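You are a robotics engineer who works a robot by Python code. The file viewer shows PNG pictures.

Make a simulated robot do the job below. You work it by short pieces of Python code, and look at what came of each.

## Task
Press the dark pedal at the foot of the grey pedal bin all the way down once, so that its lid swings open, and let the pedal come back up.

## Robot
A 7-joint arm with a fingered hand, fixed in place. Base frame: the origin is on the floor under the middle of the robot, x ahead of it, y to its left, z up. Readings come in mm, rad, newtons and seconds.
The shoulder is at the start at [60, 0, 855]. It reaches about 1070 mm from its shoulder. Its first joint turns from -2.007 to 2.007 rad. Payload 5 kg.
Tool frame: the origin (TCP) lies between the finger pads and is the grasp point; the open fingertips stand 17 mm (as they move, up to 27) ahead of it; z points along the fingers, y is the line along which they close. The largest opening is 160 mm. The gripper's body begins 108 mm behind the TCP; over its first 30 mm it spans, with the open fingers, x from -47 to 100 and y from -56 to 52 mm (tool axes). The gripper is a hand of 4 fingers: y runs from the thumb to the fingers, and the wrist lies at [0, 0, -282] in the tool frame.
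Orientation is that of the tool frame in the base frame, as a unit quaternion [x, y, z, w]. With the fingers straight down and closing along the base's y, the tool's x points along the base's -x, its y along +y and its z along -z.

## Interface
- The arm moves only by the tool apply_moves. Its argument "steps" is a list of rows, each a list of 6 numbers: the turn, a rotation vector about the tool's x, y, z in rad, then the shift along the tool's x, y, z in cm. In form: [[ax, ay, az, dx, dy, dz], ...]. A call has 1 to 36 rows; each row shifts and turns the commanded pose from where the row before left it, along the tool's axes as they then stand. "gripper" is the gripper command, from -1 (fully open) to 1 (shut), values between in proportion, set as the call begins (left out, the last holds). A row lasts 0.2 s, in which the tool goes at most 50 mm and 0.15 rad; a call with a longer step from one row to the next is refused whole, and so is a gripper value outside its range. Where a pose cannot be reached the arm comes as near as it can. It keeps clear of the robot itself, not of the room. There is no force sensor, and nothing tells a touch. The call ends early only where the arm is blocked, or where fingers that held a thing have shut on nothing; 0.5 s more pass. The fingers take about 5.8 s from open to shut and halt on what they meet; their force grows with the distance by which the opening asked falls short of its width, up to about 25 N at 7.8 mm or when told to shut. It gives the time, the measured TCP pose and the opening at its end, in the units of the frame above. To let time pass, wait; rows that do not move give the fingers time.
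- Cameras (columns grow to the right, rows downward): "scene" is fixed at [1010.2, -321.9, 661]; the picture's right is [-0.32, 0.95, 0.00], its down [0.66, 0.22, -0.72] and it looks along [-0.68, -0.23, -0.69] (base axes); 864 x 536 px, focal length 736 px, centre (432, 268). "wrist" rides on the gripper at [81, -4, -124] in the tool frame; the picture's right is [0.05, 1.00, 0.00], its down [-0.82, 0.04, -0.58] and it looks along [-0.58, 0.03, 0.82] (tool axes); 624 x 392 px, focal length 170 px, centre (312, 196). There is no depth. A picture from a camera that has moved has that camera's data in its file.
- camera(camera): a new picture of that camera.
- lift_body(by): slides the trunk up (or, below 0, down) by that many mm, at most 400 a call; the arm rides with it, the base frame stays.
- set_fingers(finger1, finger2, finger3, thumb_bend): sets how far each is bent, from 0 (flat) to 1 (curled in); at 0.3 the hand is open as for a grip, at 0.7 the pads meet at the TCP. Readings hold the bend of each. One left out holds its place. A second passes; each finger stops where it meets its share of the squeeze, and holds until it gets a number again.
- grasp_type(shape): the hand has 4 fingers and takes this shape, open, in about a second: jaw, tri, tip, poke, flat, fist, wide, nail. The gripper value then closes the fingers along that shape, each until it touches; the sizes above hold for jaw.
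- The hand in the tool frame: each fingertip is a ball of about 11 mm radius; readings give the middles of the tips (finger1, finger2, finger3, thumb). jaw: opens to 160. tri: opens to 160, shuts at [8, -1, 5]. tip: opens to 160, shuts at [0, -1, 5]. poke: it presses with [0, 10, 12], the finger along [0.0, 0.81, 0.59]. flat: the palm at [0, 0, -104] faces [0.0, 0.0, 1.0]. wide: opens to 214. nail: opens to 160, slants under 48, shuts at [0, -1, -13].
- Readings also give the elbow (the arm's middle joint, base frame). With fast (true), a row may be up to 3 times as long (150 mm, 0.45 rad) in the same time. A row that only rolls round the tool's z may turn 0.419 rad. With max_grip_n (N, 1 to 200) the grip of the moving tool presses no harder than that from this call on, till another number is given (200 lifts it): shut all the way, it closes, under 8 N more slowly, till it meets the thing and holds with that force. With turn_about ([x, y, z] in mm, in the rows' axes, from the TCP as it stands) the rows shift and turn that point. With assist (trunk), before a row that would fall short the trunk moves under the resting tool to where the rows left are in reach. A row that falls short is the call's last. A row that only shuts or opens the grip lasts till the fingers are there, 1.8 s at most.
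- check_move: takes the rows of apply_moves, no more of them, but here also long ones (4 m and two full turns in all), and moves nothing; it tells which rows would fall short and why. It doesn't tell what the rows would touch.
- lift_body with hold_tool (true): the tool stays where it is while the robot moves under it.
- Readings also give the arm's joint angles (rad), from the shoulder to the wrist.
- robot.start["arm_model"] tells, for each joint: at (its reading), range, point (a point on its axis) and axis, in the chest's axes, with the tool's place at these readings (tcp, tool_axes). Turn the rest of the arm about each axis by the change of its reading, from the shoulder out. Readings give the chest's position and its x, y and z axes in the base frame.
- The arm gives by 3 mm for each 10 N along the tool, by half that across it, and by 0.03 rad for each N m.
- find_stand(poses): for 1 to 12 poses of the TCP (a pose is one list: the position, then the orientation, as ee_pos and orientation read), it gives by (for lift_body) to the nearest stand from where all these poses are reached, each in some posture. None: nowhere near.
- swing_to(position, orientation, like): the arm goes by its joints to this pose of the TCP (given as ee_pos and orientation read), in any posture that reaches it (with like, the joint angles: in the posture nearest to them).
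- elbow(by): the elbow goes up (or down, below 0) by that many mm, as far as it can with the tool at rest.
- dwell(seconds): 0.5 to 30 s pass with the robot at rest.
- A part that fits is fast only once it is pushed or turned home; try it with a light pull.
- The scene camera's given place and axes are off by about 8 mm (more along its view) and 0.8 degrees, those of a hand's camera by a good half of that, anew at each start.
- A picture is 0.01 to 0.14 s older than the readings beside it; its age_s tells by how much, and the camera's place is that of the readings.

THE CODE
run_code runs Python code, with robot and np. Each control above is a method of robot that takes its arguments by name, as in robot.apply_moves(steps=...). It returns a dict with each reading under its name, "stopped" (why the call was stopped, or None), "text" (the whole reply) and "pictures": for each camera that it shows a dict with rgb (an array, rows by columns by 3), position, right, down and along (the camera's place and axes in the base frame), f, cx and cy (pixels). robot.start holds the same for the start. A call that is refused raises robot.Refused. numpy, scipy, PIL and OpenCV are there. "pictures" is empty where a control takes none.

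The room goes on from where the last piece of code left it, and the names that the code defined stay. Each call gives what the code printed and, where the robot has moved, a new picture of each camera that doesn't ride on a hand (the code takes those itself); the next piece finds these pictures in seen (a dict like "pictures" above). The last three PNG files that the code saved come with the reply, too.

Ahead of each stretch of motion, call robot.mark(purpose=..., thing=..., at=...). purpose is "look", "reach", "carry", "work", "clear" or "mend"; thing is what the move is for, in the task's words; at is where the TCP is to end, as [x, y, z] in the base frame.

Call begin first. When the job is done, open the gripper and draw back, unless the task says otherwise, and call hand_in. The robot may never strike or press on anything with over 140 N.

Request:
begin()

```text
The code runs in /workdir/runs/start0.
t: 0.0
ee_pos: [209.5, -491.8, 218.5]
orientation: [-0.001, 1.0, 0.0, 0.0]
grip_width: 160.2
shape: jaw
bend: [0.3, 0.3, 0.3, 0.3]
fingertips: [[30.5, 89.5, 7.1], [0.6, 89.2, 7.4], [-30.3, 90.4, 6.8], [0.3, -92.7, 4.2]]
joint angles: [1.473, 1.442, 0.237, 1.499, -0.962, 0.36, -2.257]
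elbow: [106.9, -386.3, 866.4]
trunk travel left (down, up): [-464.0, 526.0]
chest position: [0.4, -0.6, 854.4]
chest axes: [[1.0, 0.0, 0.0], [0.0, 1.0, 0.0002], [0.0, -0.0002, 1.0]]
at 0 s; pictures: scene
```

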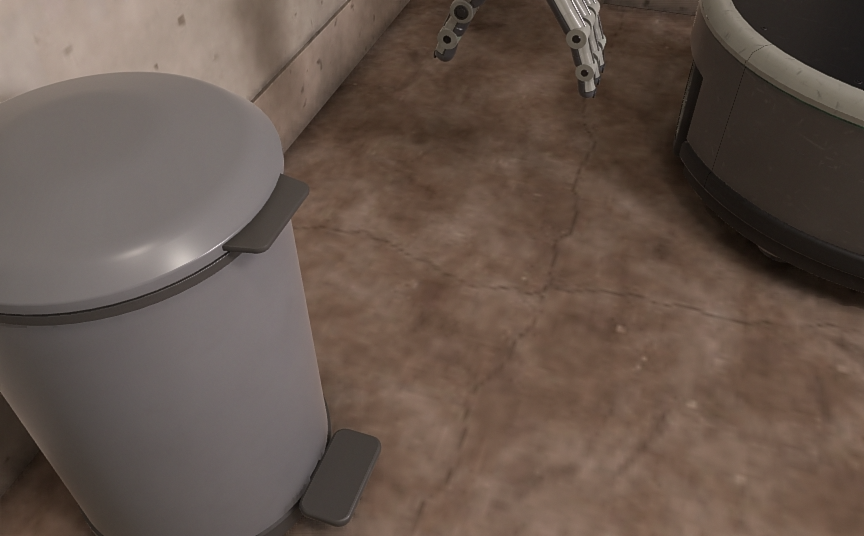

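```python
from PIL import Image
import json
print(robot.start.keys())
print(robot.start['arm_model'])
s=robot.camera(camera='scene'); w=robot.camera(camera='wrist')
S=s['pictures']['scene']; W=w['pictures']['wrist']
for P in (S,W): print({k:v for k,v in P.items() if k!='rgb'})
Image.fromarray(S['rgb']).crop((250,380,450,536)).resize((1200,936),Image.BICUBIC).save('s_crop.png')
Image.fromarray(W['rgb']).resize((1248,784),Image.BICUBIC).save('w0.png')
Image.fromarray(S['rgb']).resize((1728,1072),Image.BICUBIC).save('s0.png')
```

```text
dict_keys(['stopped', 'text', 't', 'ee_pos', 'orientation', 'grip_width', 'shape', 'bend', 'fingertips', 'joint angles', 'elbow', 'trunk travel left (down, up)', 'chest position', 'chest axes', 'pictures', 'arm_model'])
{'at': [1.47341, 1.44251, 0.23824, 1.49924, -0.96203, 0.35919, -2.25601], 'range': [[-1.95477, 1.95477], [-0.31416, 2.70526], [-2.56563, 2.56563], [0.03491, 2.56563], [-2.86234, 2.86234], [-2.86234, 2.86234], [-3.00197, 3.00197]], 'point': [[60.0, 0.1, -99.9], [60.0, 0.2, 0.1], [71.2, -114.4, 14.9], [107.1, -385.7, 11.6], [142.0, -445.9, -100.4], [209.7, -491.7, -355.0], [209.7, -491.7, -425.0]], 'axis': [[0.0, -0.0002, -1.0], [0.9953, 0.0972, 0.0], [0.0964, -0.9871, 0.1282], [0.9642, 0.1246, 0.234], [0.2532, -0.1714, -0.9521], [0.5483, 0.6703, -0.5001], [0.0, 0.0, -1.0]], 'slides': [False, False, False, False, False, False, False], 'tcp': [209.7, -491.7, -636.7], 'tool_axes': [[-1.0, 0.0003, 0.0], [0.0003, 1.0, 0.0], [0.0, 0.0, -1.0]]}
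{'position': array([1010.2, -321.9,  661. ]), 'right': array([-0.3201,  0.9474,  0.    ]), 'down': array([ 0.6566,  0.2219, -0.7209]), 'along': array([-0.6829, -0.2308, -0.6931]), 'f': 736.3, 'cx': 432.0, 'cy': 268.0, 'age_s': 0.093}
{'position': array([ 127.4, -496.7,  342.4]), 'right': array([-5.090e-02,  9.987e-01, -7.000e-04]), 'down': array([0.8158, 0.042 , 0.5768]), 'along': array([ 0.576 ,  0.0288, -0.817 ]), 'f': 170.4, 'cx': 312.0, 'cy': 196.0, 'age_s': 0.11}
at 0 s; pictures: s_crop.png, w0.png, s0.png
```

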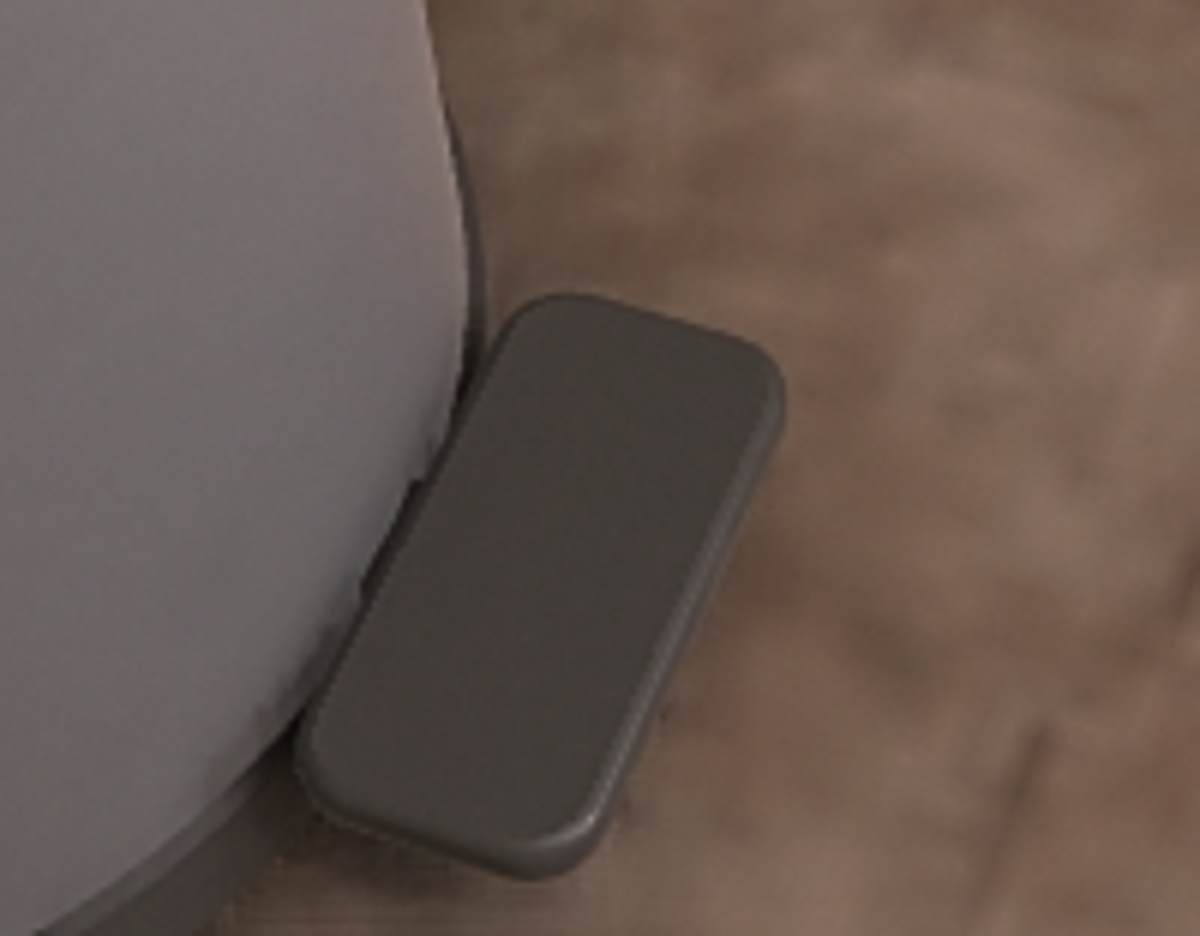

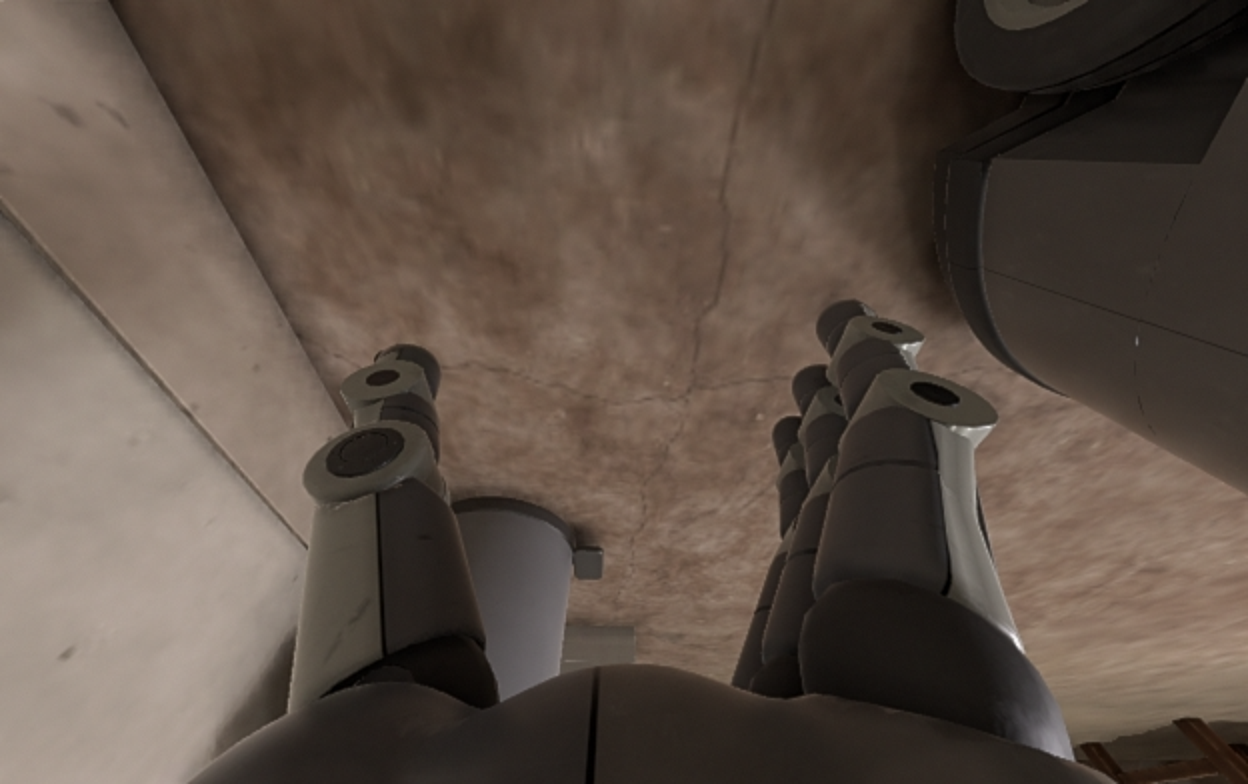

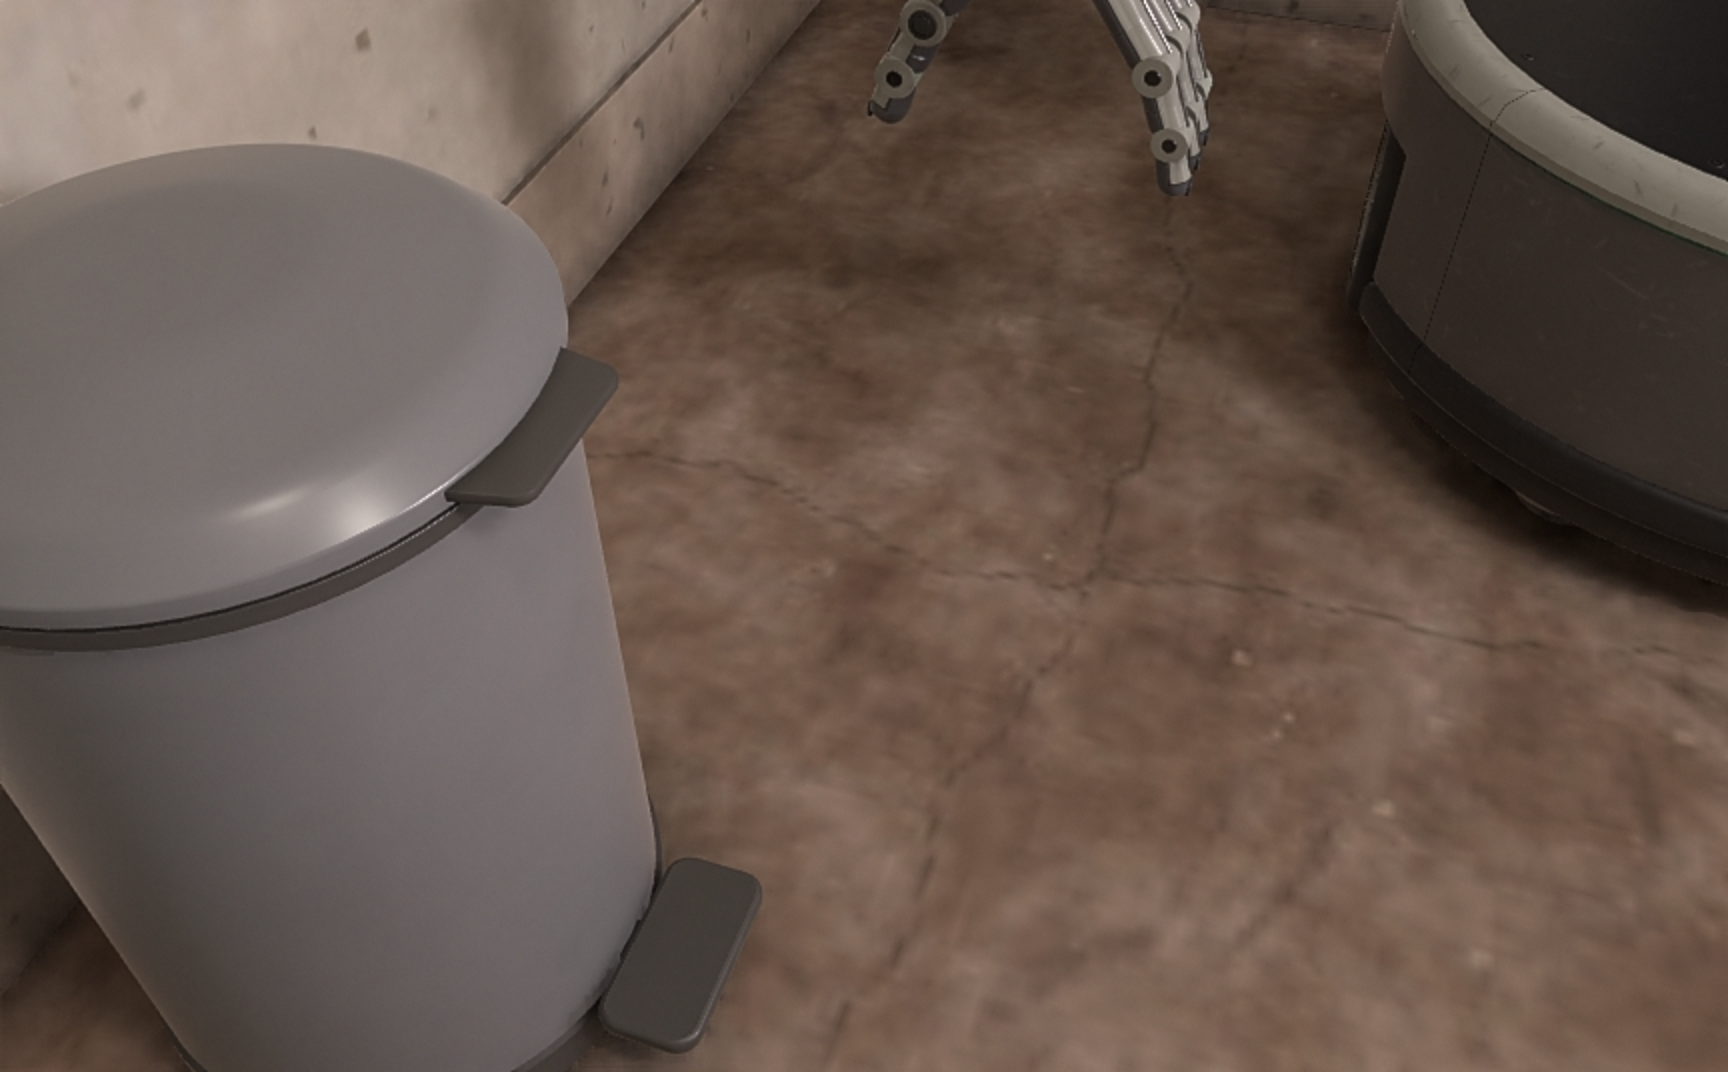

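```python
Image.fromarray(W['rgb']).crop((220,235,340,355)).resize((1200,1200),Image.BICUBIC).save('w_crop.png')
def ray(P,u,v):
    d=P['along']+P['right']*(u-P['cx'])/P['f']+P['down']*(v-P['cy'])/P['f']
    return np.array(P['position'],float),d/np.linalg.norm(d)
def atz(P,u,v,z):
    o,d=ray(P,u,v); return o+d*(z-o[2])/d[2]
def proj(P,p):
    q=np.array(p,float)-P['position']; z=q@P['along']
    return np.array([P['cx']+P['f']*(q@P['right'])/z,P['cy']+P['f']*(q@P['down'])/z])
def tri(obs):
    A=np.zeros((3,3));b=np.zeros(3)
    for P,u,v in obs:
        o,d=ray(P,u,v);M=np.eye(3)-np.outer(d,d);A+=M;b+=M@o
    p=np.linalg.solve(A,b)
    return p,[np.round(proj(P,p)-[u,v],1) for P,u,v in obs]
np.set_printoptions(precision=3,suppress=True)
print('pedal',tri([(S,341,475),(W,294.5,282)]))
print('crack',tri([(S,547,289),(W,345,196.5)]))
print('spot',tri([(S,620.5,328.5),(W,379.5,208)]))
for z in (20,30,40,50):
    print(z,[atz(S,u,v,z).round(0) for u,v in [(338,425.5),(384,438),(345,526),(297,511)]])
```

```text
pedal (array([ 692.919, -523.111,   41.794]), [array([-3.7, -1.3]), array([ 1.1, -0.3])])
crack (array([ 359.363, -398.586,    8.31 ]), [array([-5.8,  0.1]), array([ 3. , -0.2])])
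spot (array([ 393.933, -302.694,    4.491]), [array([-6.5,  1.1]), array([3.1, 0. ])])
20 [array([ 631., -552.,   20.]), array([ 630., -502.,   20.]), array([ 729., -502.,   20.]), array([ 730., -550.,   20.])]
30 [array([ 637., -549.,   30.]), array([ 635., -499.,   30.]), array([ 733., -499.,   30.]), array([ 734., -546.,   30.])]
40 [array([ 643., -545.,   40.]), array([ 641., -496.,   40.]), array([ 738., -496.,   40.]), array([ 738., -543.,   40.])]
50 [array([ 649., -541.,   50.]), array([ 647., -493.,   50.]), array([ 742., -493.,   50.]), array([ 743., -539.,   50.])]
at 0 s; pictures: w_crop.png
```

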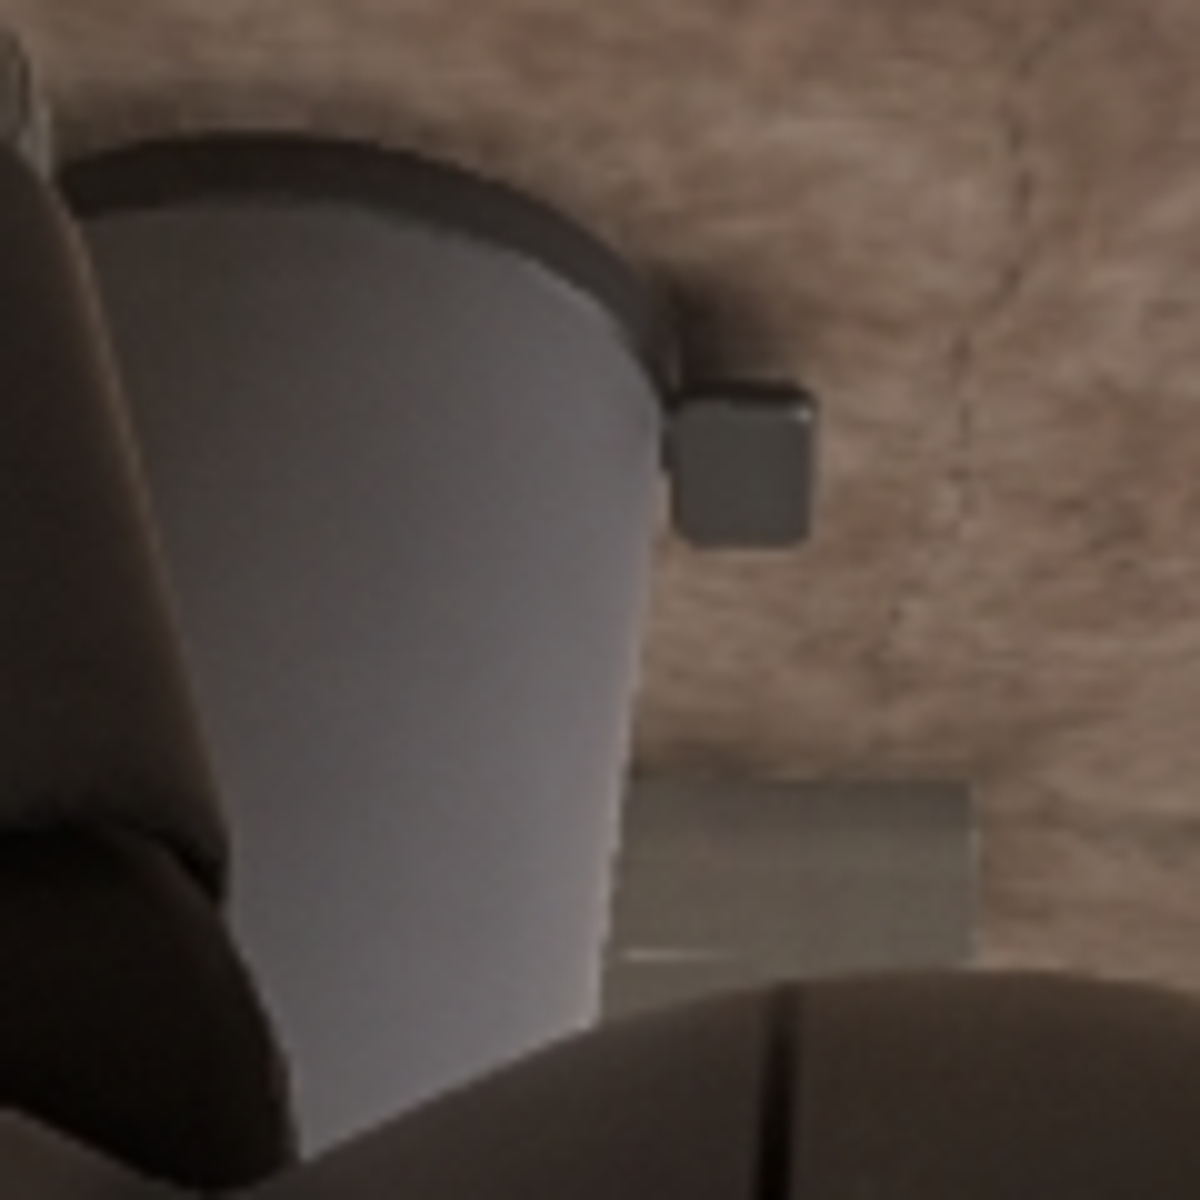

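```python
from scipy.spatial.transform import Rotation as Rot, Slerp
from scipy.optimize import least_squares
def atx(P,u,v,x):
    o,d=ray(P,u,v); return o+d*(x-o[0])/d[0]
print('tab front mid',atx(S,288,218,690))
for z in (300,320,340,360,380):
    print(z,[atz(S,u,v,z).round(0) for u,v in [(281,174),(311,185),(265,252),(223,247)]])
    pts=np.array([atz(S,u/2,v/2,z)[:2] for u,v in [(0,627),(100,628),(200,613),(300,585),(400,542),(450,508)]])
    f=least_squares(lambda c:np.linalg.norm(pts-c[:2],axis=1)-c[2],[690,-660,115]); print('   ',f.x,f.cost)
R0=Rot.from_quat(robot.start['orientation']); p0=np.array(robot.start['ee_pos'])
for t in robot.start['fingertips']:
    p=p0+R0.apply(t); print(p,proj(S,p),proj(W,p))
Image.fromarray(S['rgb']).crop((420,0,620,120)).resize((1400,840),Image.BICUBIC).save('s_hand.png')
def toolR(tilt,az):
    # wrist leans by tilt toward the horizontal direction az (deg from +y toward -x)
    return Rot.from_euler('z',az,degrees=True)*Rot.from_euler('x',-tilt,degrees=True)*Rot.from_quat([0,1,0,0])
for tilt,az in [(28,0),(28,20),(30,35),(30,50)]:
    R=toolR(tilt,az); q=list(R.as_quat())
    r=robot.find_stand(poses=[[690,-512,120]+q,[690,-512,20]+q])
    print(tilt,az,R.as_matrix()[:,2],r['text'])
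```

```text
tab front mid [ 690.    -529.538  350.788]
300 [array([ 589., -594.,  300.]), array([ 595., -565.,  300.]), array([ 677., -562.,  300.]), array([ 682., -594.,  300.])]
    [ 640.316 -730.295  150.425] 0.47898467741360096
320 [array([ 612., -579.,  320.]), array([ 618., -551.,  320.]), array([ 696., -549.,  320.]), array([ 701., -578.,  320.])]
    [ 660.808 -707.669  142.091] 0.4273817517847545
340 [array([ 636., -564.,  340.]), array([ 641., -538.,  340.]), array([ 714., -535.,  340.]), array([ 719., -563.,  340.])]
    [ 681.3   -685.044  133.757] 0.3787191637984151
360 [array([ 659., -549.,  360.]), array([ 664., -524.,  360.]), array([ 733., -522.,  360.]), array([ 737., -548.,  360.])]
    [ 701.792 -662.418  125.424] 0.33299691345487736
380 [array([ 682., -534.,  380.]), array([ 687., -511.,  380.]), array([ 751., -509.,  380.]), array([ 755., -533.,  380.])]
    [ 722.285 -639.792  117.09 ] 0.29021500075400763
[ 178.821 -402.361  211.4  ] [587.713  71.513] [424.111 159.748]
[ 208.722 -402.601  211.1  ] [583.069  83.606] [409.714 190.09 ]
[ 239.619 -401.34   211.7  ] [579.438  96.228] [399.678 215.73 ]
[ 209.385 -584.5    214.3  ] [438.064  57.602] [207.298 183.801]
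28 0 [ 0.    -0.469 -0.883] by: None
28 20 [ 0.161 -0.441 -0.883] by: -400.0
30 35 [ 0.287 -0.41  -0.866] by: -400.0
30 50 [ 0.383 -0.321 -0.866] by: -400.0
at 0 s; pictures: scene, s_hand.png
```

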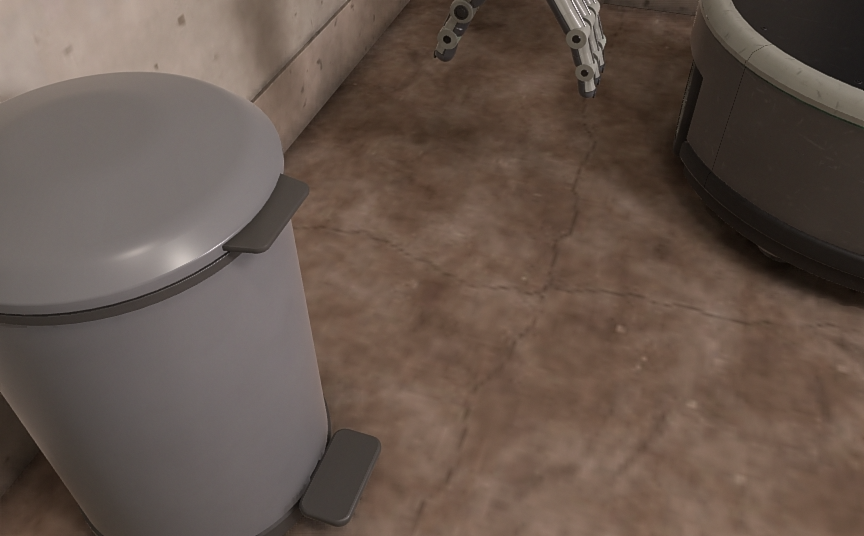

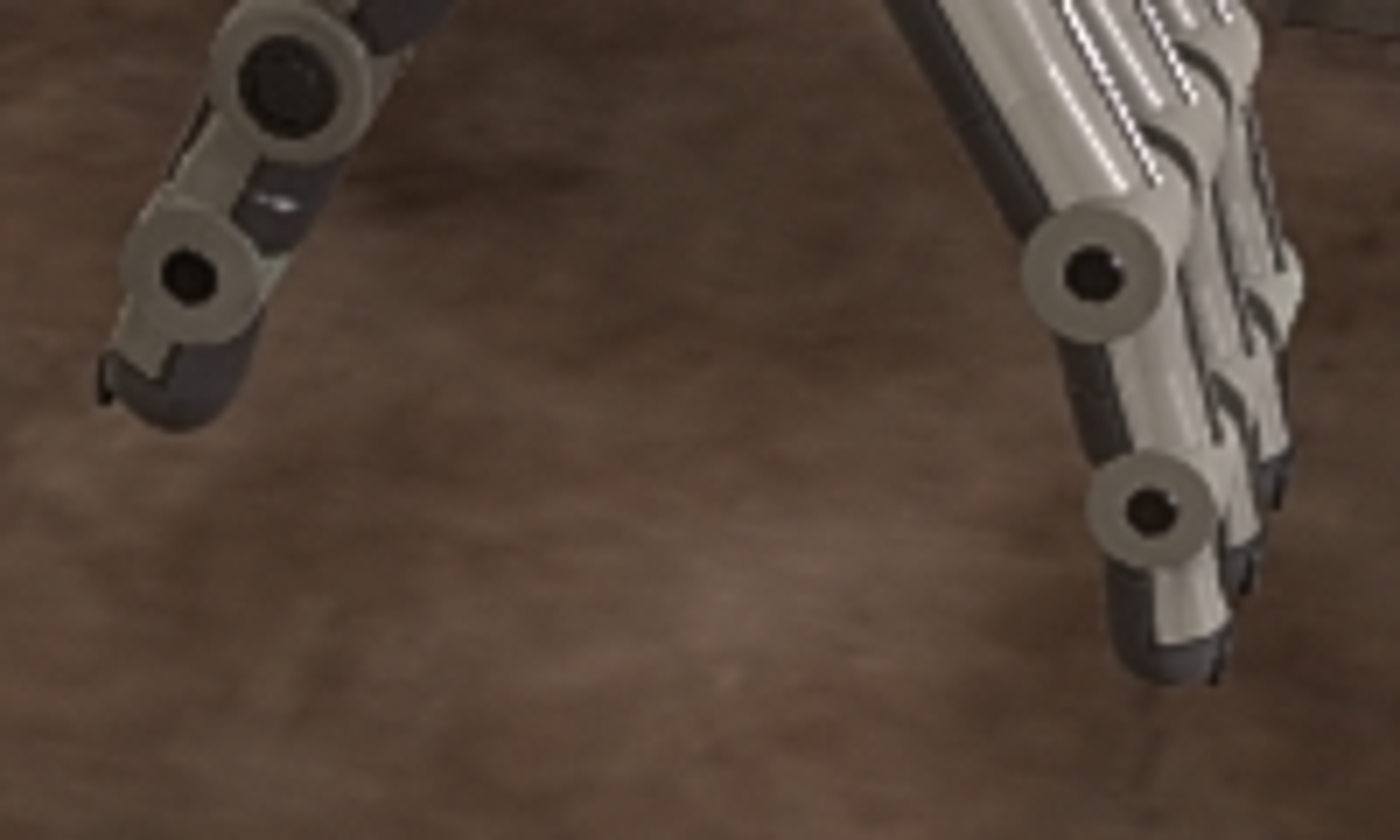

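```python
robot.mark(purpose='reach',thing='dark pedal of the grey pedal bin',at=[688,-512,110])
r=robot.grasp_type(shape='poke'); print(r['text'])
S1=robot.camera(camera='scene')['pictures']['scene']; W1=robot.camera(camera='wrist')['pictures']['wrist']
Image.fromarray(S1['rgb']).crop((420,0,620,120)).resize((1400,840),Image.BICUBIC).save('s_hand.png')
Image.fromarray(W1['rgb']).resize((1248,784),Image.BICUBIC).save('w1.png')
```

```text
t: 1.6
ee_pos: [209.5, -491.8, 218.6]
orientation: [-0.001, 1.0, 0.0, 0.0]
grip_width: 0.0
shape: poke
bend: [0.81, 0.78, 0.81, 0.9]
fingertips: [[30.5, 12.1, -37.5], [0.0, 16.1, -35.0], [-29.7, 11.7, -38.3], [-0.6, 3.2, 2.6]]
joint angles: [1.473, 1.442, 0.239, 1.499, -0.962, 0.36, -2.257]
elbow: [106.9, -386.3, 866.4]
trunk travel left (down, up): [-464.0, 526.0]
chest position: [0.4, -0.6, 854.4]
chest axes: [[1.0, 0.0, 0.0], [0.0, 1.0, 0.0002], [0.0, -0.0002, 1.0]]
at 2 s; pictures: scene, s_hand.png, w1.png
```

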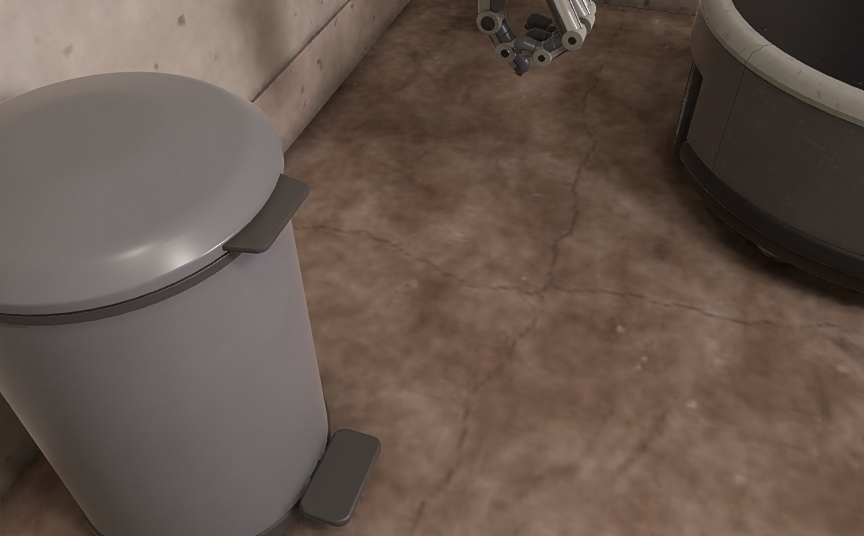

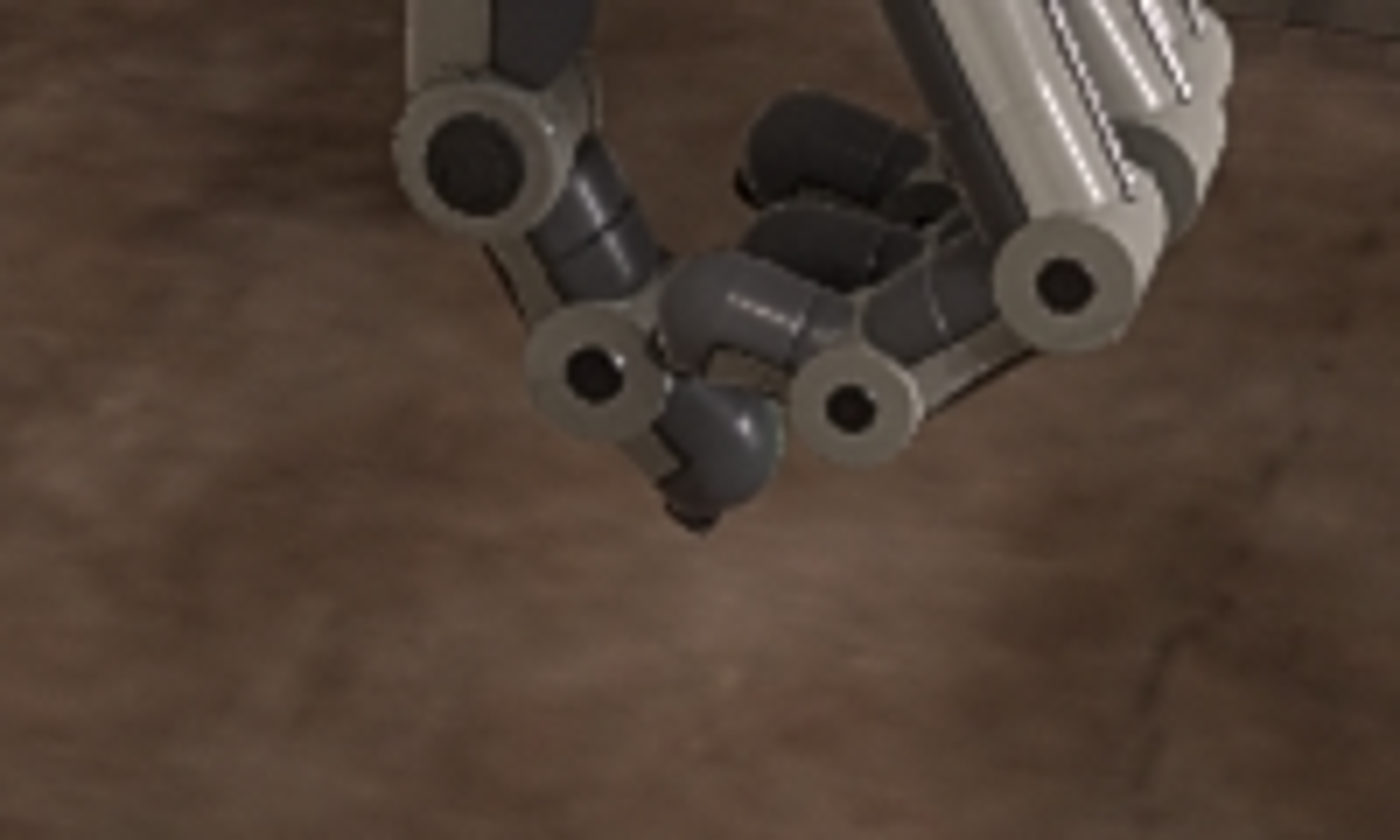

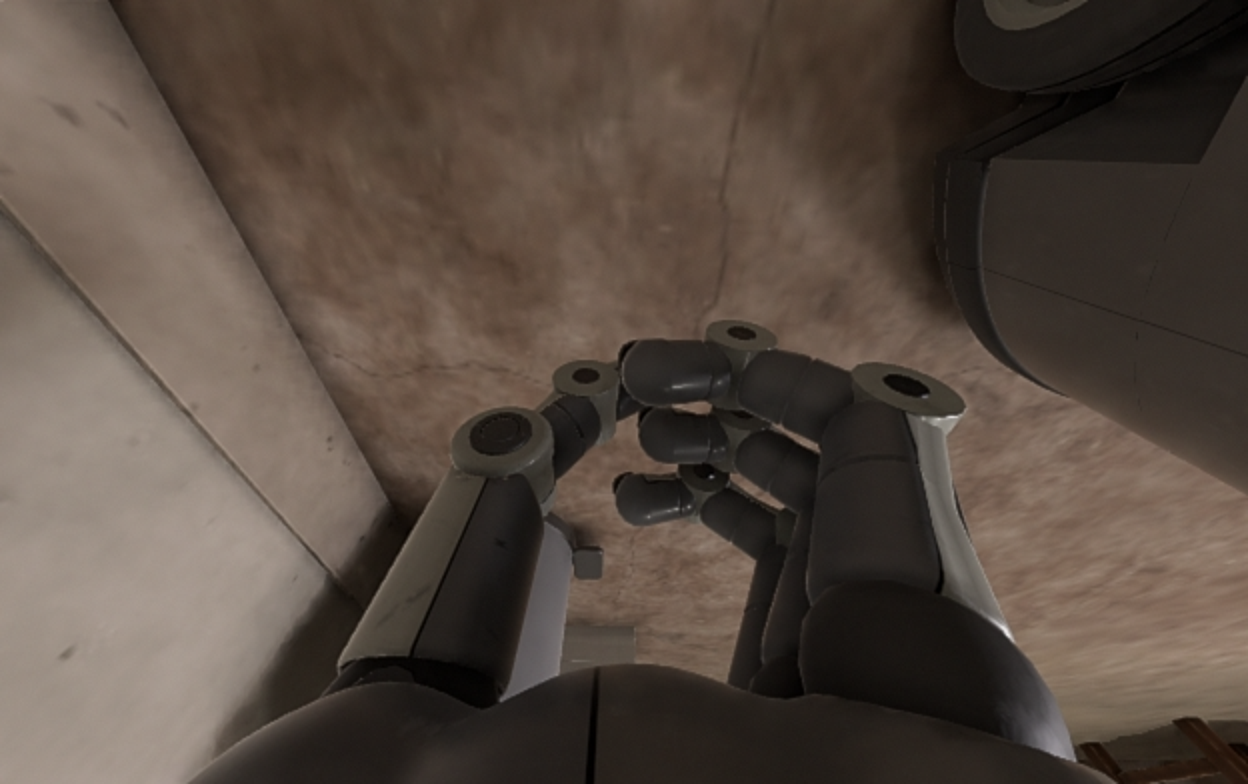

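```python
import cv2
# floor-plane matches between scene and wrist
def floor_img(P,x0,x1,y0,y1,res=2.0):
    xs=np.arange(x0,x1,res); ys=np.arange(y0,y1,res)
    X,Y=np.meshgrid(xs,ys); Q=np.stack([X,Y,0*X],-1)-P['position']
    z=Q@P['along']; u=P['cx']+P['f']*(Q@P['right'])/z-0.5; v=P['cy']+P['f']*(Q@P['down'])/z-0.5
    return cv2.remap(P['rgb'],u.astype('f4'),v.astype('f4'),cv2.INTER_CUBIC)
A=floor_img(S,0,900,-850,-100);B=floor_img(W,0,900,-850,-100)
Image.fromarray(np.hstack([A,B])).resize((1800,750)).save('floor.png')
def t_from_scene(u,v,xt):
    p=atx(S,420+u/7-7.4,v/7+6,p0[0]-xt); return R0.inv().apply(p-p0).round(0)
print('thumb tip',t_from_scene(722,447,0))
print('thumb dist',t_from_scene(595,373,-12)); print('thumb mid',t_from_scene(475,163,-14))
print('f3 dip',t_from_scene(850,408,-42)); print('f3 pip',t_from_scene(1065,287,-42)); print('f3 tip',t_from_scene(715,310,-30))
```

```text
thumb tip [-0.  7.  4.]
thumb dist [-12. -14. -13.]
thumb mid [-14. -36. -48.]
f3 dip [-42.  35. -30.]
f3 pip [-42.  67. -57.]
f3 tip [-30.  10. -37.]
at 2 s; pictures: floor.png
```

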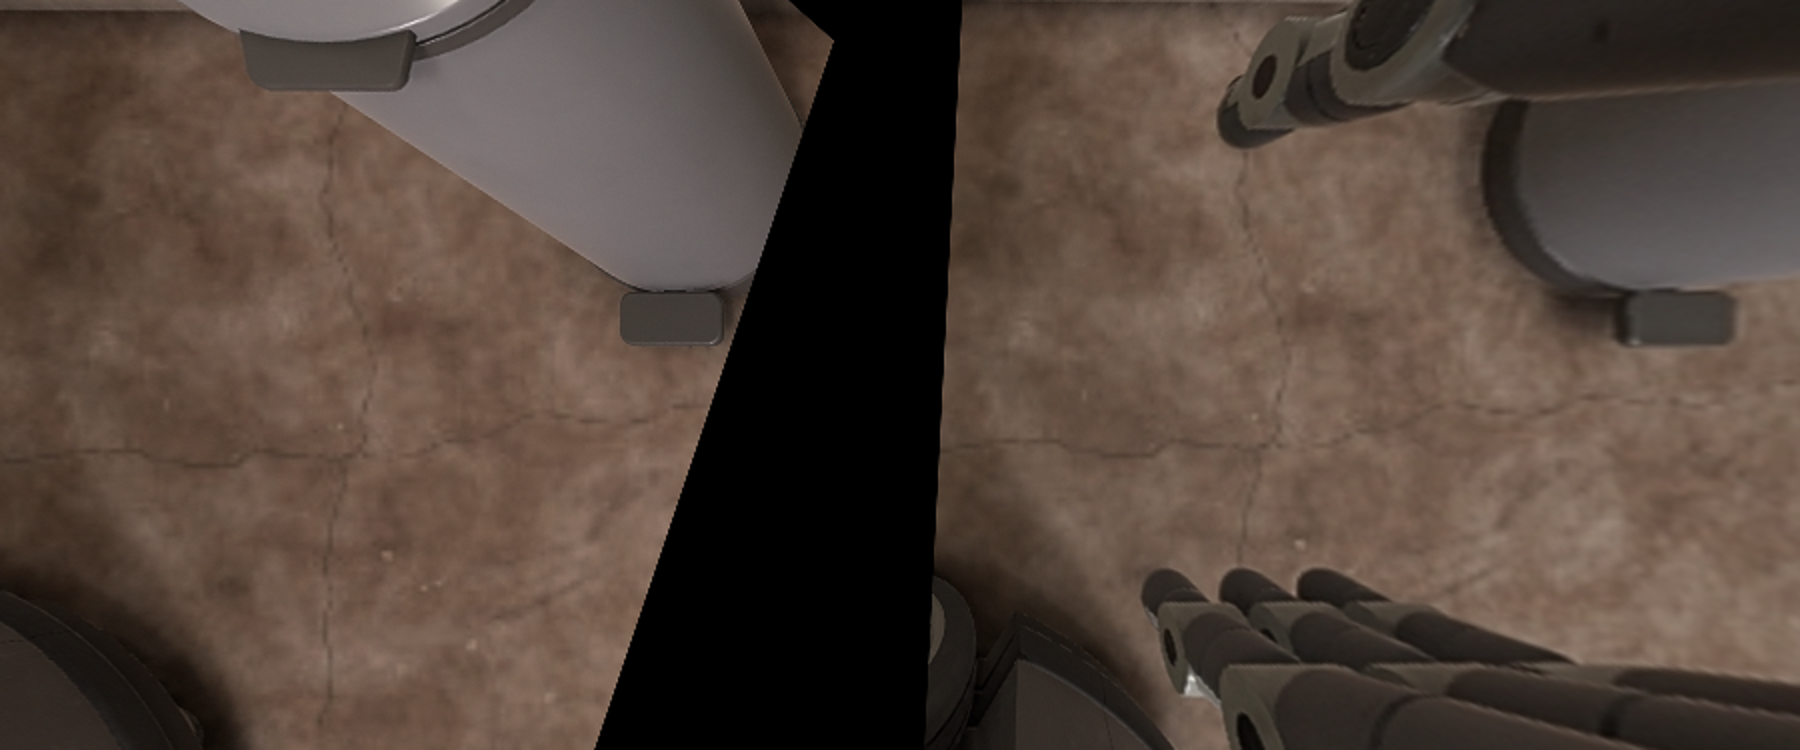

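```python
def hp(I):
    g=cv2.cvtColor(I,cv2.COLOR_RGB2GRAY).astype('f4'); g=np.log(g+5)
    return cv2.GaussianBlur(g,(0,0),1.2)-cv2.GaussianBlur(g,(0,0),8)
def floor_matches(Pa,Pb,thr=0.7):
    a=hp(floor_img(Pa,0,900,-850,-100));b=hp(floor_img(Pb,0,900,-850,-100));out=[]
    h=16;m=12
    for i in range(h+m,a.shape[0]-h-m,16):
        for j in range(h+m,a.shape[1]-h-m,16):
            x,y=2*j,-850+2*i
            if x>520 and y<-460: continue
            c=cv2.matchTemplate(b[i-h-m:i+h+m+1,j-h-m:j+h+m+1],a[i-h:i+h+1,j-h:j+h+1],cv2.TM_CCOEFF_NORMED)
            k,l=np.unravel_index(c.argmax(),c.shape)
            if c.max()>thr and 0<k<2*m and 0<l<2*m and a[i-h:i+h+1,j-h:j+h+1].std()<0.07 and a[i-h:i+h+1,j-h:j+h+1].std()>0.015:
                dk=0.5*(c[k-1,l]-c[k+1,l])/(c[k-1,l]-2*c[k,l]+c[k+1,l]); dl=0.5*(c[k,l-1]-c[k,l+1])/(c[k,l-1]-2*c[k,l]+c[k,l+1])
                out.append((proj(Pa,[x,y,0]),proj(Pb,[x+2*(l+dl-m),y+2*(k+dk-m),0])))
    return out
M0=floor_matches(S,W); print(len(M0))
def adj(P,c):
    Q=dict(P); Bm=np.stack([P['right'],P['down'],P['along']],1); B2=Bm@Rot.from_rotvec(c[:3]).as_matrix()
    Q['right'],Q['down'],Q['along']=B2.T; Q['position']=P['position']+Bm@c[3:6]; return Q
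tips=[p0+R0.apply(t) for t in robot.start['fingertips']]
def res(c):
    s=adj(S,c[:6]);w=adj(W,c[6:]);r=[]
    for a,b in M0: r+=list((proj(w,atz(s,*a,0))-b)/0.5)
    r+=list((proj(s,tips[3])-[445.4,52.1])/1.0)+list((proj(s,tips[2])-[586.9,89.7])/1.0)
    r+=list((proj(w,tips[0])-[422.5,163])/2)+list((proj(w,tips[3])-[206,185.5])/2)
    r+=list(c[:3]/0.01)+list(c[3:6]/[5,5,8])+list(c[6:9]/0.006)+list(c[9:]/3)
    return np.array(r)
f=least_squares(res,np.zeros(12),loss='soft_l1',x_scale=[.01]*3+[5]*3+[.01]*3+[5]*3); c=f.x; print(c,np.median(abs(f.fun)))
Sa=adj(S,c[:6]);Wa=adj(W,c[6:])
print('pedal',tri([(Sa,340.3,475),(Wa,294.2,282.5)]))
ped=tri([(Sa,340.3,475),(Wa,294.2,282.5)])[0]
print([atz(Sa,u,v,ped[2]).round(0) for u,v in [(338,425.5),(384,438),(345,526),(297,511)]])
print('tab',atx(Sa,288,218,ped[0]))
pts=np.array([atz(Wa,220+u/10,235+v/10,0)[:2] for u,v in [(70,168),(150,143),(260,130),(400,148),(500,188),(580,242),(640,305)]]+[atz(Sa,u,v,0)[:2] for u,v in [(285,535),(293,525)]])
f2=least_squares(lambda c:np.linalg.norm(pts-c[:2],axis=1)-c[2],[690,-660,115]); print('base ring',f2.x,f2.fun)
for z in (330,340,350):
    pts=np.array([atz(Sa,u/2,v/2,z)[:2] for u,v in [(0,627),(100,628),(200,613),(300,585),(400,542),(450,508)]])
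    f2=least_squares(lambda c:np.linalg.norm(pts-c[:2],axis=1)-c[2],[690,-660,115]); print('   ',z,f2.x,f2.cost)
```

```text
202
[-0.008 -0.008  0.001 -2.245 -0.451 -1.991 -0.005  0.006  0.001  0.841
 -2.562 -0.305] 0.15956485704597867
pedal (array([ 702.177, -524.751,   40.837]), [array([0.4, 0.2]), array([-0.1,  0. ])])
[array([ 653., -550.,   41.]), array([ 652., -501.,   41.]), array([ 747., -501.,   41.]), array([ 748., -548.,   41.])]
tab [ 702.177 -529.783  356.157]
base ring [ 706.039 -678.732  124.986] [-2.387 -0.679  2.611  3.408  0.422 -2.816 -2.863  1.914  0.389]
    330 [ 676.206 -701.082  139.147] 0.4334213110374734
    340 [ 686.298 -689.738  134.965] 0.4077584654151567
    350 [ 696.391 -678.395  130.783] 0.38287872820620383
at 2 s; pictures: none, as the robot has not moved
```

```python
am=robot.start['arm_model']; q0=np.array(am['at']); PT=np.array(am['point']); AX=np.array(am['axis']); AX/=np.linalg.norm(AX,axis=1)[:,None]; RG=np.array(am['range'])
def fk(q,cz):
    R=np.eye(3);t=np.array([0.4,-0.6,cz]);pts=[]
    for i in range(7):
        pts.append(R@PT[i]+t); Ri=Rot.from_rotvec(AX[i]*(q[i]-q0[i])).as_matrix()
        t=t+R@(PT[i]-Ri@PT[i]); R=R@Ri
    return R@np.array(am['tcp'])+t,Rot.from_matrix(R@np.array(am['tool_axes']).T),np.array(pts)
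def ik(p,R,cz,qs):
    def e(q):
        a,b,_=fk(q,cz); return np.r_[a-p,300*(b*R.inv()).as_rotvec(),1.0*(q-qs)]
    f=least_squares(e,np.clip(qs,RG[:,0]+.01,RG[:,1]-.01),bounds=(RG[:,0],RG[:,1])); return f.x,np.linalg.norm(f.fun[:6])
sph=[((0,-17,-12),13),((0,-38,-46),17),((0,-38,-105),19)]+[((x,35,-27),14) for x in(-30,0,30)]+[((x,69,-54),15) for x in(-30,0,30)]+[((x,12,-37),11) for x in(-30,0,30)]+[((x,y,z),5) for x in(-46,46) for y in(-52,52) for z in(-110,-165)]+[((90,0,-125),25),((0,0,-215),55),((0,0,-282),65)]
SP=np.array([s[0] for s in sph],float);SR=np.array([s[1] for s in sph])
tipT=np.array([0,3,3.]);binc=np.array([702,-678.])
for tilt,az,roll in [(22,20,0),(25,20,0),(28,20,0),(25,30,0),(28,30,0),(25,40,0),(28,40,0),(25,50,0),(25,25,20),(28,30,20),(28,30,-20)]:
    R=toolR(tilt,az)*Rot.from_euler('z',-roll,degrees=True)
    tip=np.array([701,-515,30.]);p=tip-R.apply(tipT);P=p+R.apply(SP)
    cl=np.linalg.norm(P[:,:2]-binc,axis=1)-127-SR
    low=(P[:,2]-SR).min()-(tip[2]-11)
    o=[]
    for dz in (-350,-400):
        q,e=ik(p,R,854.4+dz,q0); o.append((dz,q.round(2),round(e,1),fk(q,854.4+dz)[2][3].round(0)))
    print(tilt,az,roll,'bin clr',cl.min().round(0),cl.argmin(),'wrist',cl[-1].round(0),'low',low.round(0));print('    ',o)
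```

```text
22 20 0 bin clr 1.0 1 wrist 71.0 low 13.0
     [(-350, array([ 0.71,  1.54,  0.32,  0.65, -1.  ,  0.86, -2.37]), np.float64(0.0), array([ 363., -244.,  481.])), (-400, array([ 0.73,  1.41,  0.33,  0.78, -1.01,  0.87, -2.35]), np.float64(0.0), array([ 358., -249.,  478.]))]
25 20 0 bin clr 4.0 1 wrist 85.0 low 11.0
     [(-350, array([ 0.7 ,  1.5 ,  0.27,  0.75, -1.04,  0.77, -2.23]), np.float64(0.0), array([ 365., -242.,  495.])), (-400, array([ 0.71,  1.38,  0.28,  0.86, -1.04,  0.79, -2.23]), np.float64(0.0), array([ 360., -245.,  491.]))]
28 20 0 bin clr 7.0 1 wrist 98.0 low 8.0
     [(-350, array([ 0.67,  1.47,  0.22,  0.82, -1.08,  0.69, -2.1 ]), np.float64(0.0), array([ 370., -236.,  506.])), (-400, array([ 0.69,  1.35,  0.23,  0.93, -1.08,  0.71, -2.1 ]), np.float64(0.0), array([ 364., -238.,  501.]))]
25 30 0 bin clr 5.0 1 wrist 80.0 low 11.0
     [(-350, array([ 0.75,  1.47,  0.33,  0.84, -1.05,  0.67, -2.36]), np.float64(0.0), array([ 352., -257.,  508.])), (-400, array([ 0.77,  1.35,  0.34,  0.93, -1.05,  0.69, -2.37]), np.float64(0.0), array([ 346., -260.,  501.]))]
28 30 0 bin clr 8.0 1 wrist 92.0 low 8.0
     [(-350, array([ 0.73,  1.43,  0.26,  0.91, -1.09,  0.57, -2.21]), np.float64(0.0), array([ 357., -252.,  520.])), (-400, array([ 0.75,  1.32,  0.28,  1.  , -1.09,  0.6 , -2.23]), np.float64(0.0), array([ 350., -254.,  512.]))]
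25 40 0 bin clr 4.0 16 wrist 73.0 low 11.0
     [(-350, array([ 0.82,  1.46,  0.4 ,  0.89, -1.06,  0.6 , -2.54]), np.float64(0.0), array([ 337., -274.,  513.])), (-400, array([ 0.84,  1.35,  0.41,  0.98, -1.06,  0.63, -2.55]), np.float64(0.0), array([ 329., -277.,  505.]))]
28 40 0 bin clr 9.0 1 wrist 85.0 low 8.0
     [(-350, array([ 0.8 ,  1.42,  0.33,  0.96, -1.1 ,  0.49, -2.39]), np.float64(0.0), array([ 340., -270.,  525.])), (-400, array([ 0.82,  1.32,  0.36,  1.05, -1.1 ,  0.53, -2.4 ]), np.float64(0.0), array([ 332., -272.,  516.]))]
25 50 0 bin clr -2.0 16 wrist 63.0 low 11.0
     [(-350, array([ 0.89,  1.47,  0.49,  0.9 , -1.06,  0.57, -2.78]), np.float64(0.0), array([ 319., -291.,  510.])), (-400, array([ 0.91,  1.36,  0.5 ,  1.  , -1.06,  0.6 , -2.77]), np.float64(0.0), array([ 311., -294.,  502.]))]
25 25 20 bin clr 10.0 16 wrist 83.0 low 7.0
     [(-350, array([ 0.73,  1.48,  0.33,  0.79, -1.09,  0.73, -2.63]), np.float64(0.0), array([ 357., -251.,  501.])), (-400, array([ 0.75,  1.37,  0.34,  0.9 , -1.09,  0.75, -2.63]), np.float64(0.0), array([ 351., -255.,  495.]))]
28 30 20 bin clr 14.0 16 wrist 93.0 low 5.0
     [(-350, array([ 0.74,  1.44,  0.3 ,  0.91, -1.15,  0.59, -2.55]), np.float64(0.0), array([ 354., -255.,  518.])), (-400, array([ 0.76,  1.33,  0.32,  1.  , -1.15,  0.62, -2.56]), np.float64(0.0), array([ 347., -258.,  510.]))]
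28 30 -20 bin clr 3.0 1 wrist 92.0 low 5.0
     [(-350, array([ 0.71,  1.43,  0.22,  0.91, -1.02,  0.55, -1.88]), np.float64(0.0), array([ 360., -247.,  522.])), (-400, array([ 0.73,  1.32,  0.24,  1.01, -1.03,  0.58, -1.9 ]), np.float64(0.0), array([ 353., -249.,  515.]))]
at 2 s; pictures: none, as the robot has not moved
```

```python
Rp=toolR(26,25)*Rot.from_euler('z',-16,degrees=True)
hover=np.array([699,-508,95.])-Rp.apply(tipT)
q,e=ik(p0,R0,854.4-380,q0); print(q,e,fk(q,474.4)[2][3])
robot.mark(purpose='reach',thing='dark pedal of the grey pedal bin',at=[float(v) for v in hover.round(0)])
r=robot.lift_body(by=-380,hold_tool=True); print(r['text'])
def rows_from(poses,p,R):
    rows=[]
    for pn,Rn in poses:
        rows.append([float(v) for v in np.r_[(R.inv()*Rn).as_rotvec(),R.inv().apply(pn-p)/10]]); p,R=pn,Rn
    return rows
pa=np.array(r['ee_pos']);Ra=Rot.from_quat(r['orientation'])
sl=Slerp([0,1],Rot.concatenate([Ra,Rp]));N=18;poses=[]
for i in range(1,N+1):
    t=i/N;s=3*t*t-2*t**3
    ctrl=np.array([560,-465,185.])
    p=(1-s)**2*pa+2*s*(1-s)*ctrl+s*s*hover; R=sl(min(1,1-(1-s)**1.5)); poses.append((p,R))
    P=p+R.apply(SP); print(p.round(0),(np.linalg.norm(P[:,:2]-binc,axis=1)-127-SR).min().round(0))
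rows=rows_from(poses,pa,Ra); print(np.linalg.norm(np.array(rows)[:,3:],axis=1).max())
print(robot.check_move(steps=rows)['text'])
```

```text
[ 1.751  0.637  0.589  1.913 -0.736  0.866 -2.669] 0.005694902657871162 [  35.981 -256.578  766.126]
t: 8.3
ee_pos: [209.2, -491.7, 218.5]
orientation: [-0.001, 1.0, 0.0, 0.0]
grip_width: 0.0
shape: poke
bend: [0.81, 0.8, 0.81, 0.35]
fingertips: [[30.9, 14.0, -38.6], [0.5, 15.2, -38.2], [-30.4, 13.7, -38.4], [0.4, -0.3, 3.7]]
joint angles: [1.768, 0.651, 0.611, 1.913, -0.764, 0.869, -2.646]
elbow: [31.7, -260.0, 766.5]
trunk travel left (down, up): [-84.0, 906.0]
chest position: [0.4, 0.9, 476.3]
chest axes: [[1.0, 0.0, 0.0], [0.0, 1.0, 0.0002], [0.0, -0.0002, 1.0]]
[ 215. -491.  218.] 329.0
[ 233. -490.  216.] 312.0
[ 260. -488.  213.] 287.0
[ 294. -486.  209.] 257.0
[ 334. -484.  204.] 224.0
[ 377. -483.  198.] 191.0
[ 421. -482.  190.] 160.0
[ 465. -482.  181.] 134.0
[ 507. -483.  172.] 109.0
[ 547. -485.  162.] 83.0
[ 582. -487.  151.] 62.0
[ 613. -491.  140.] 46.0
[ 640. -495.  130.] 36.0
[ 662. -499.  120.] 28.0
[ 678. -503.  111.] 24.0
[ 690. -506.  105.] 21.0
[ 698. -508.  100.] 19.0
[ 700. -509.   99.] 19.0
4.491576860951541
every row is in reach
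fingertips at the last pose, as now bent (base frame): [[662.0, -504.0, 132.0], [684.0, -484.0, 128.0], [708.0, -466.0, 124.0], [701.0, -511.0, 95.0]]
at 8 s; pictures: scene
```

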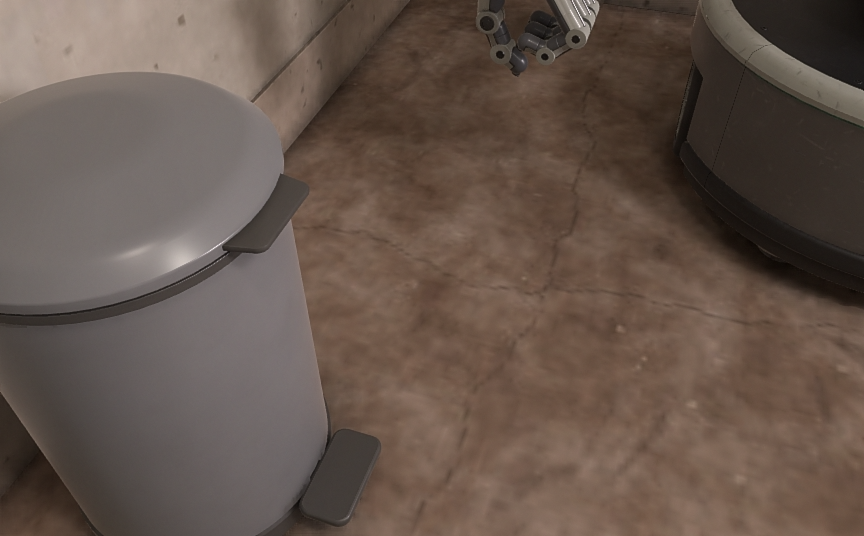

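```python
tipT=np.array([0.3,-0.3,3.7])
hover=np.array([698,-506,90.])-Rp.apply(tipT)
poses=[]
for i in range(1,N+1):
    t=i/N;s=3*t*t-2*t**3
    poses.append(((1-s)**2*pa+2*s*(1-s)*ctrl+s*s*hover, sl(min(1,1-max(0,1-s)**1.5))))
robot.mark(purpose='reach',thing='dark pedal of the grey pedal bin',at=[float(v) for v in hover.round(0)])
r=robot.apply_moves(steps=rows_from(poses,pa,Ra)); print(r['text'])
cmd=hover.copy()
S2=robot.camera(camera='scene')['pictures']['scene']; W2=robot.camera(camera='wrist')['pictures']['wrist']
Image.fromarray(S2['rgb']).crop((250,360,450,536)).resize((1200,1056),Image.BICUBIC).save('s_crop.png')
Image.fromarray(W2['rgb']).resize((1872,1176),Image.BICUBIC).save('w2.png')
def tipw(r): return np.array(r['ee_pos'])+Rot.from_quat(r['orientation']).apply(r['fingertips'][3])
r2=r;print(tipw(r),proj(Sa,tipw(r)))
```

```text
t: 12.3
ee_pos: [697.6, -505.3, 93.5]
orientation: [-0.339, 0.914, -0.224, 0.016]
grip_width: 0.0
shape: poke
bend: [0.81, 0.8, 0.81, 0.35]
fingertips: [[30.9, 14.0, -38.6], [0.5, 15.2, -38.2], [-30.4, 13.7, -38.4], [0.4, -0.3, 3.7]]
joint angles: [0.794, 1.274, 0.415, 1.025, -1.23, 0.784, -2.466]
elbow: [337.3, -259.8, 554.1]
joints allow a turn about the tool's z of: [6.283, -0.524]
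trunk travel left (down, up): [-84.0, 906.0]
chest position: [-0.3, -1.2, 475.3]
chest axes: [[1.0, 0.0, -0.0001], [0.0, 1.0, 0.0001], [0.0001, -0.0001, 1.0]]
[ 698.145 -507.225   90.348] [355.478 448.216]
at 12 s; pictures: scene, s_crop.png, w2.png
```

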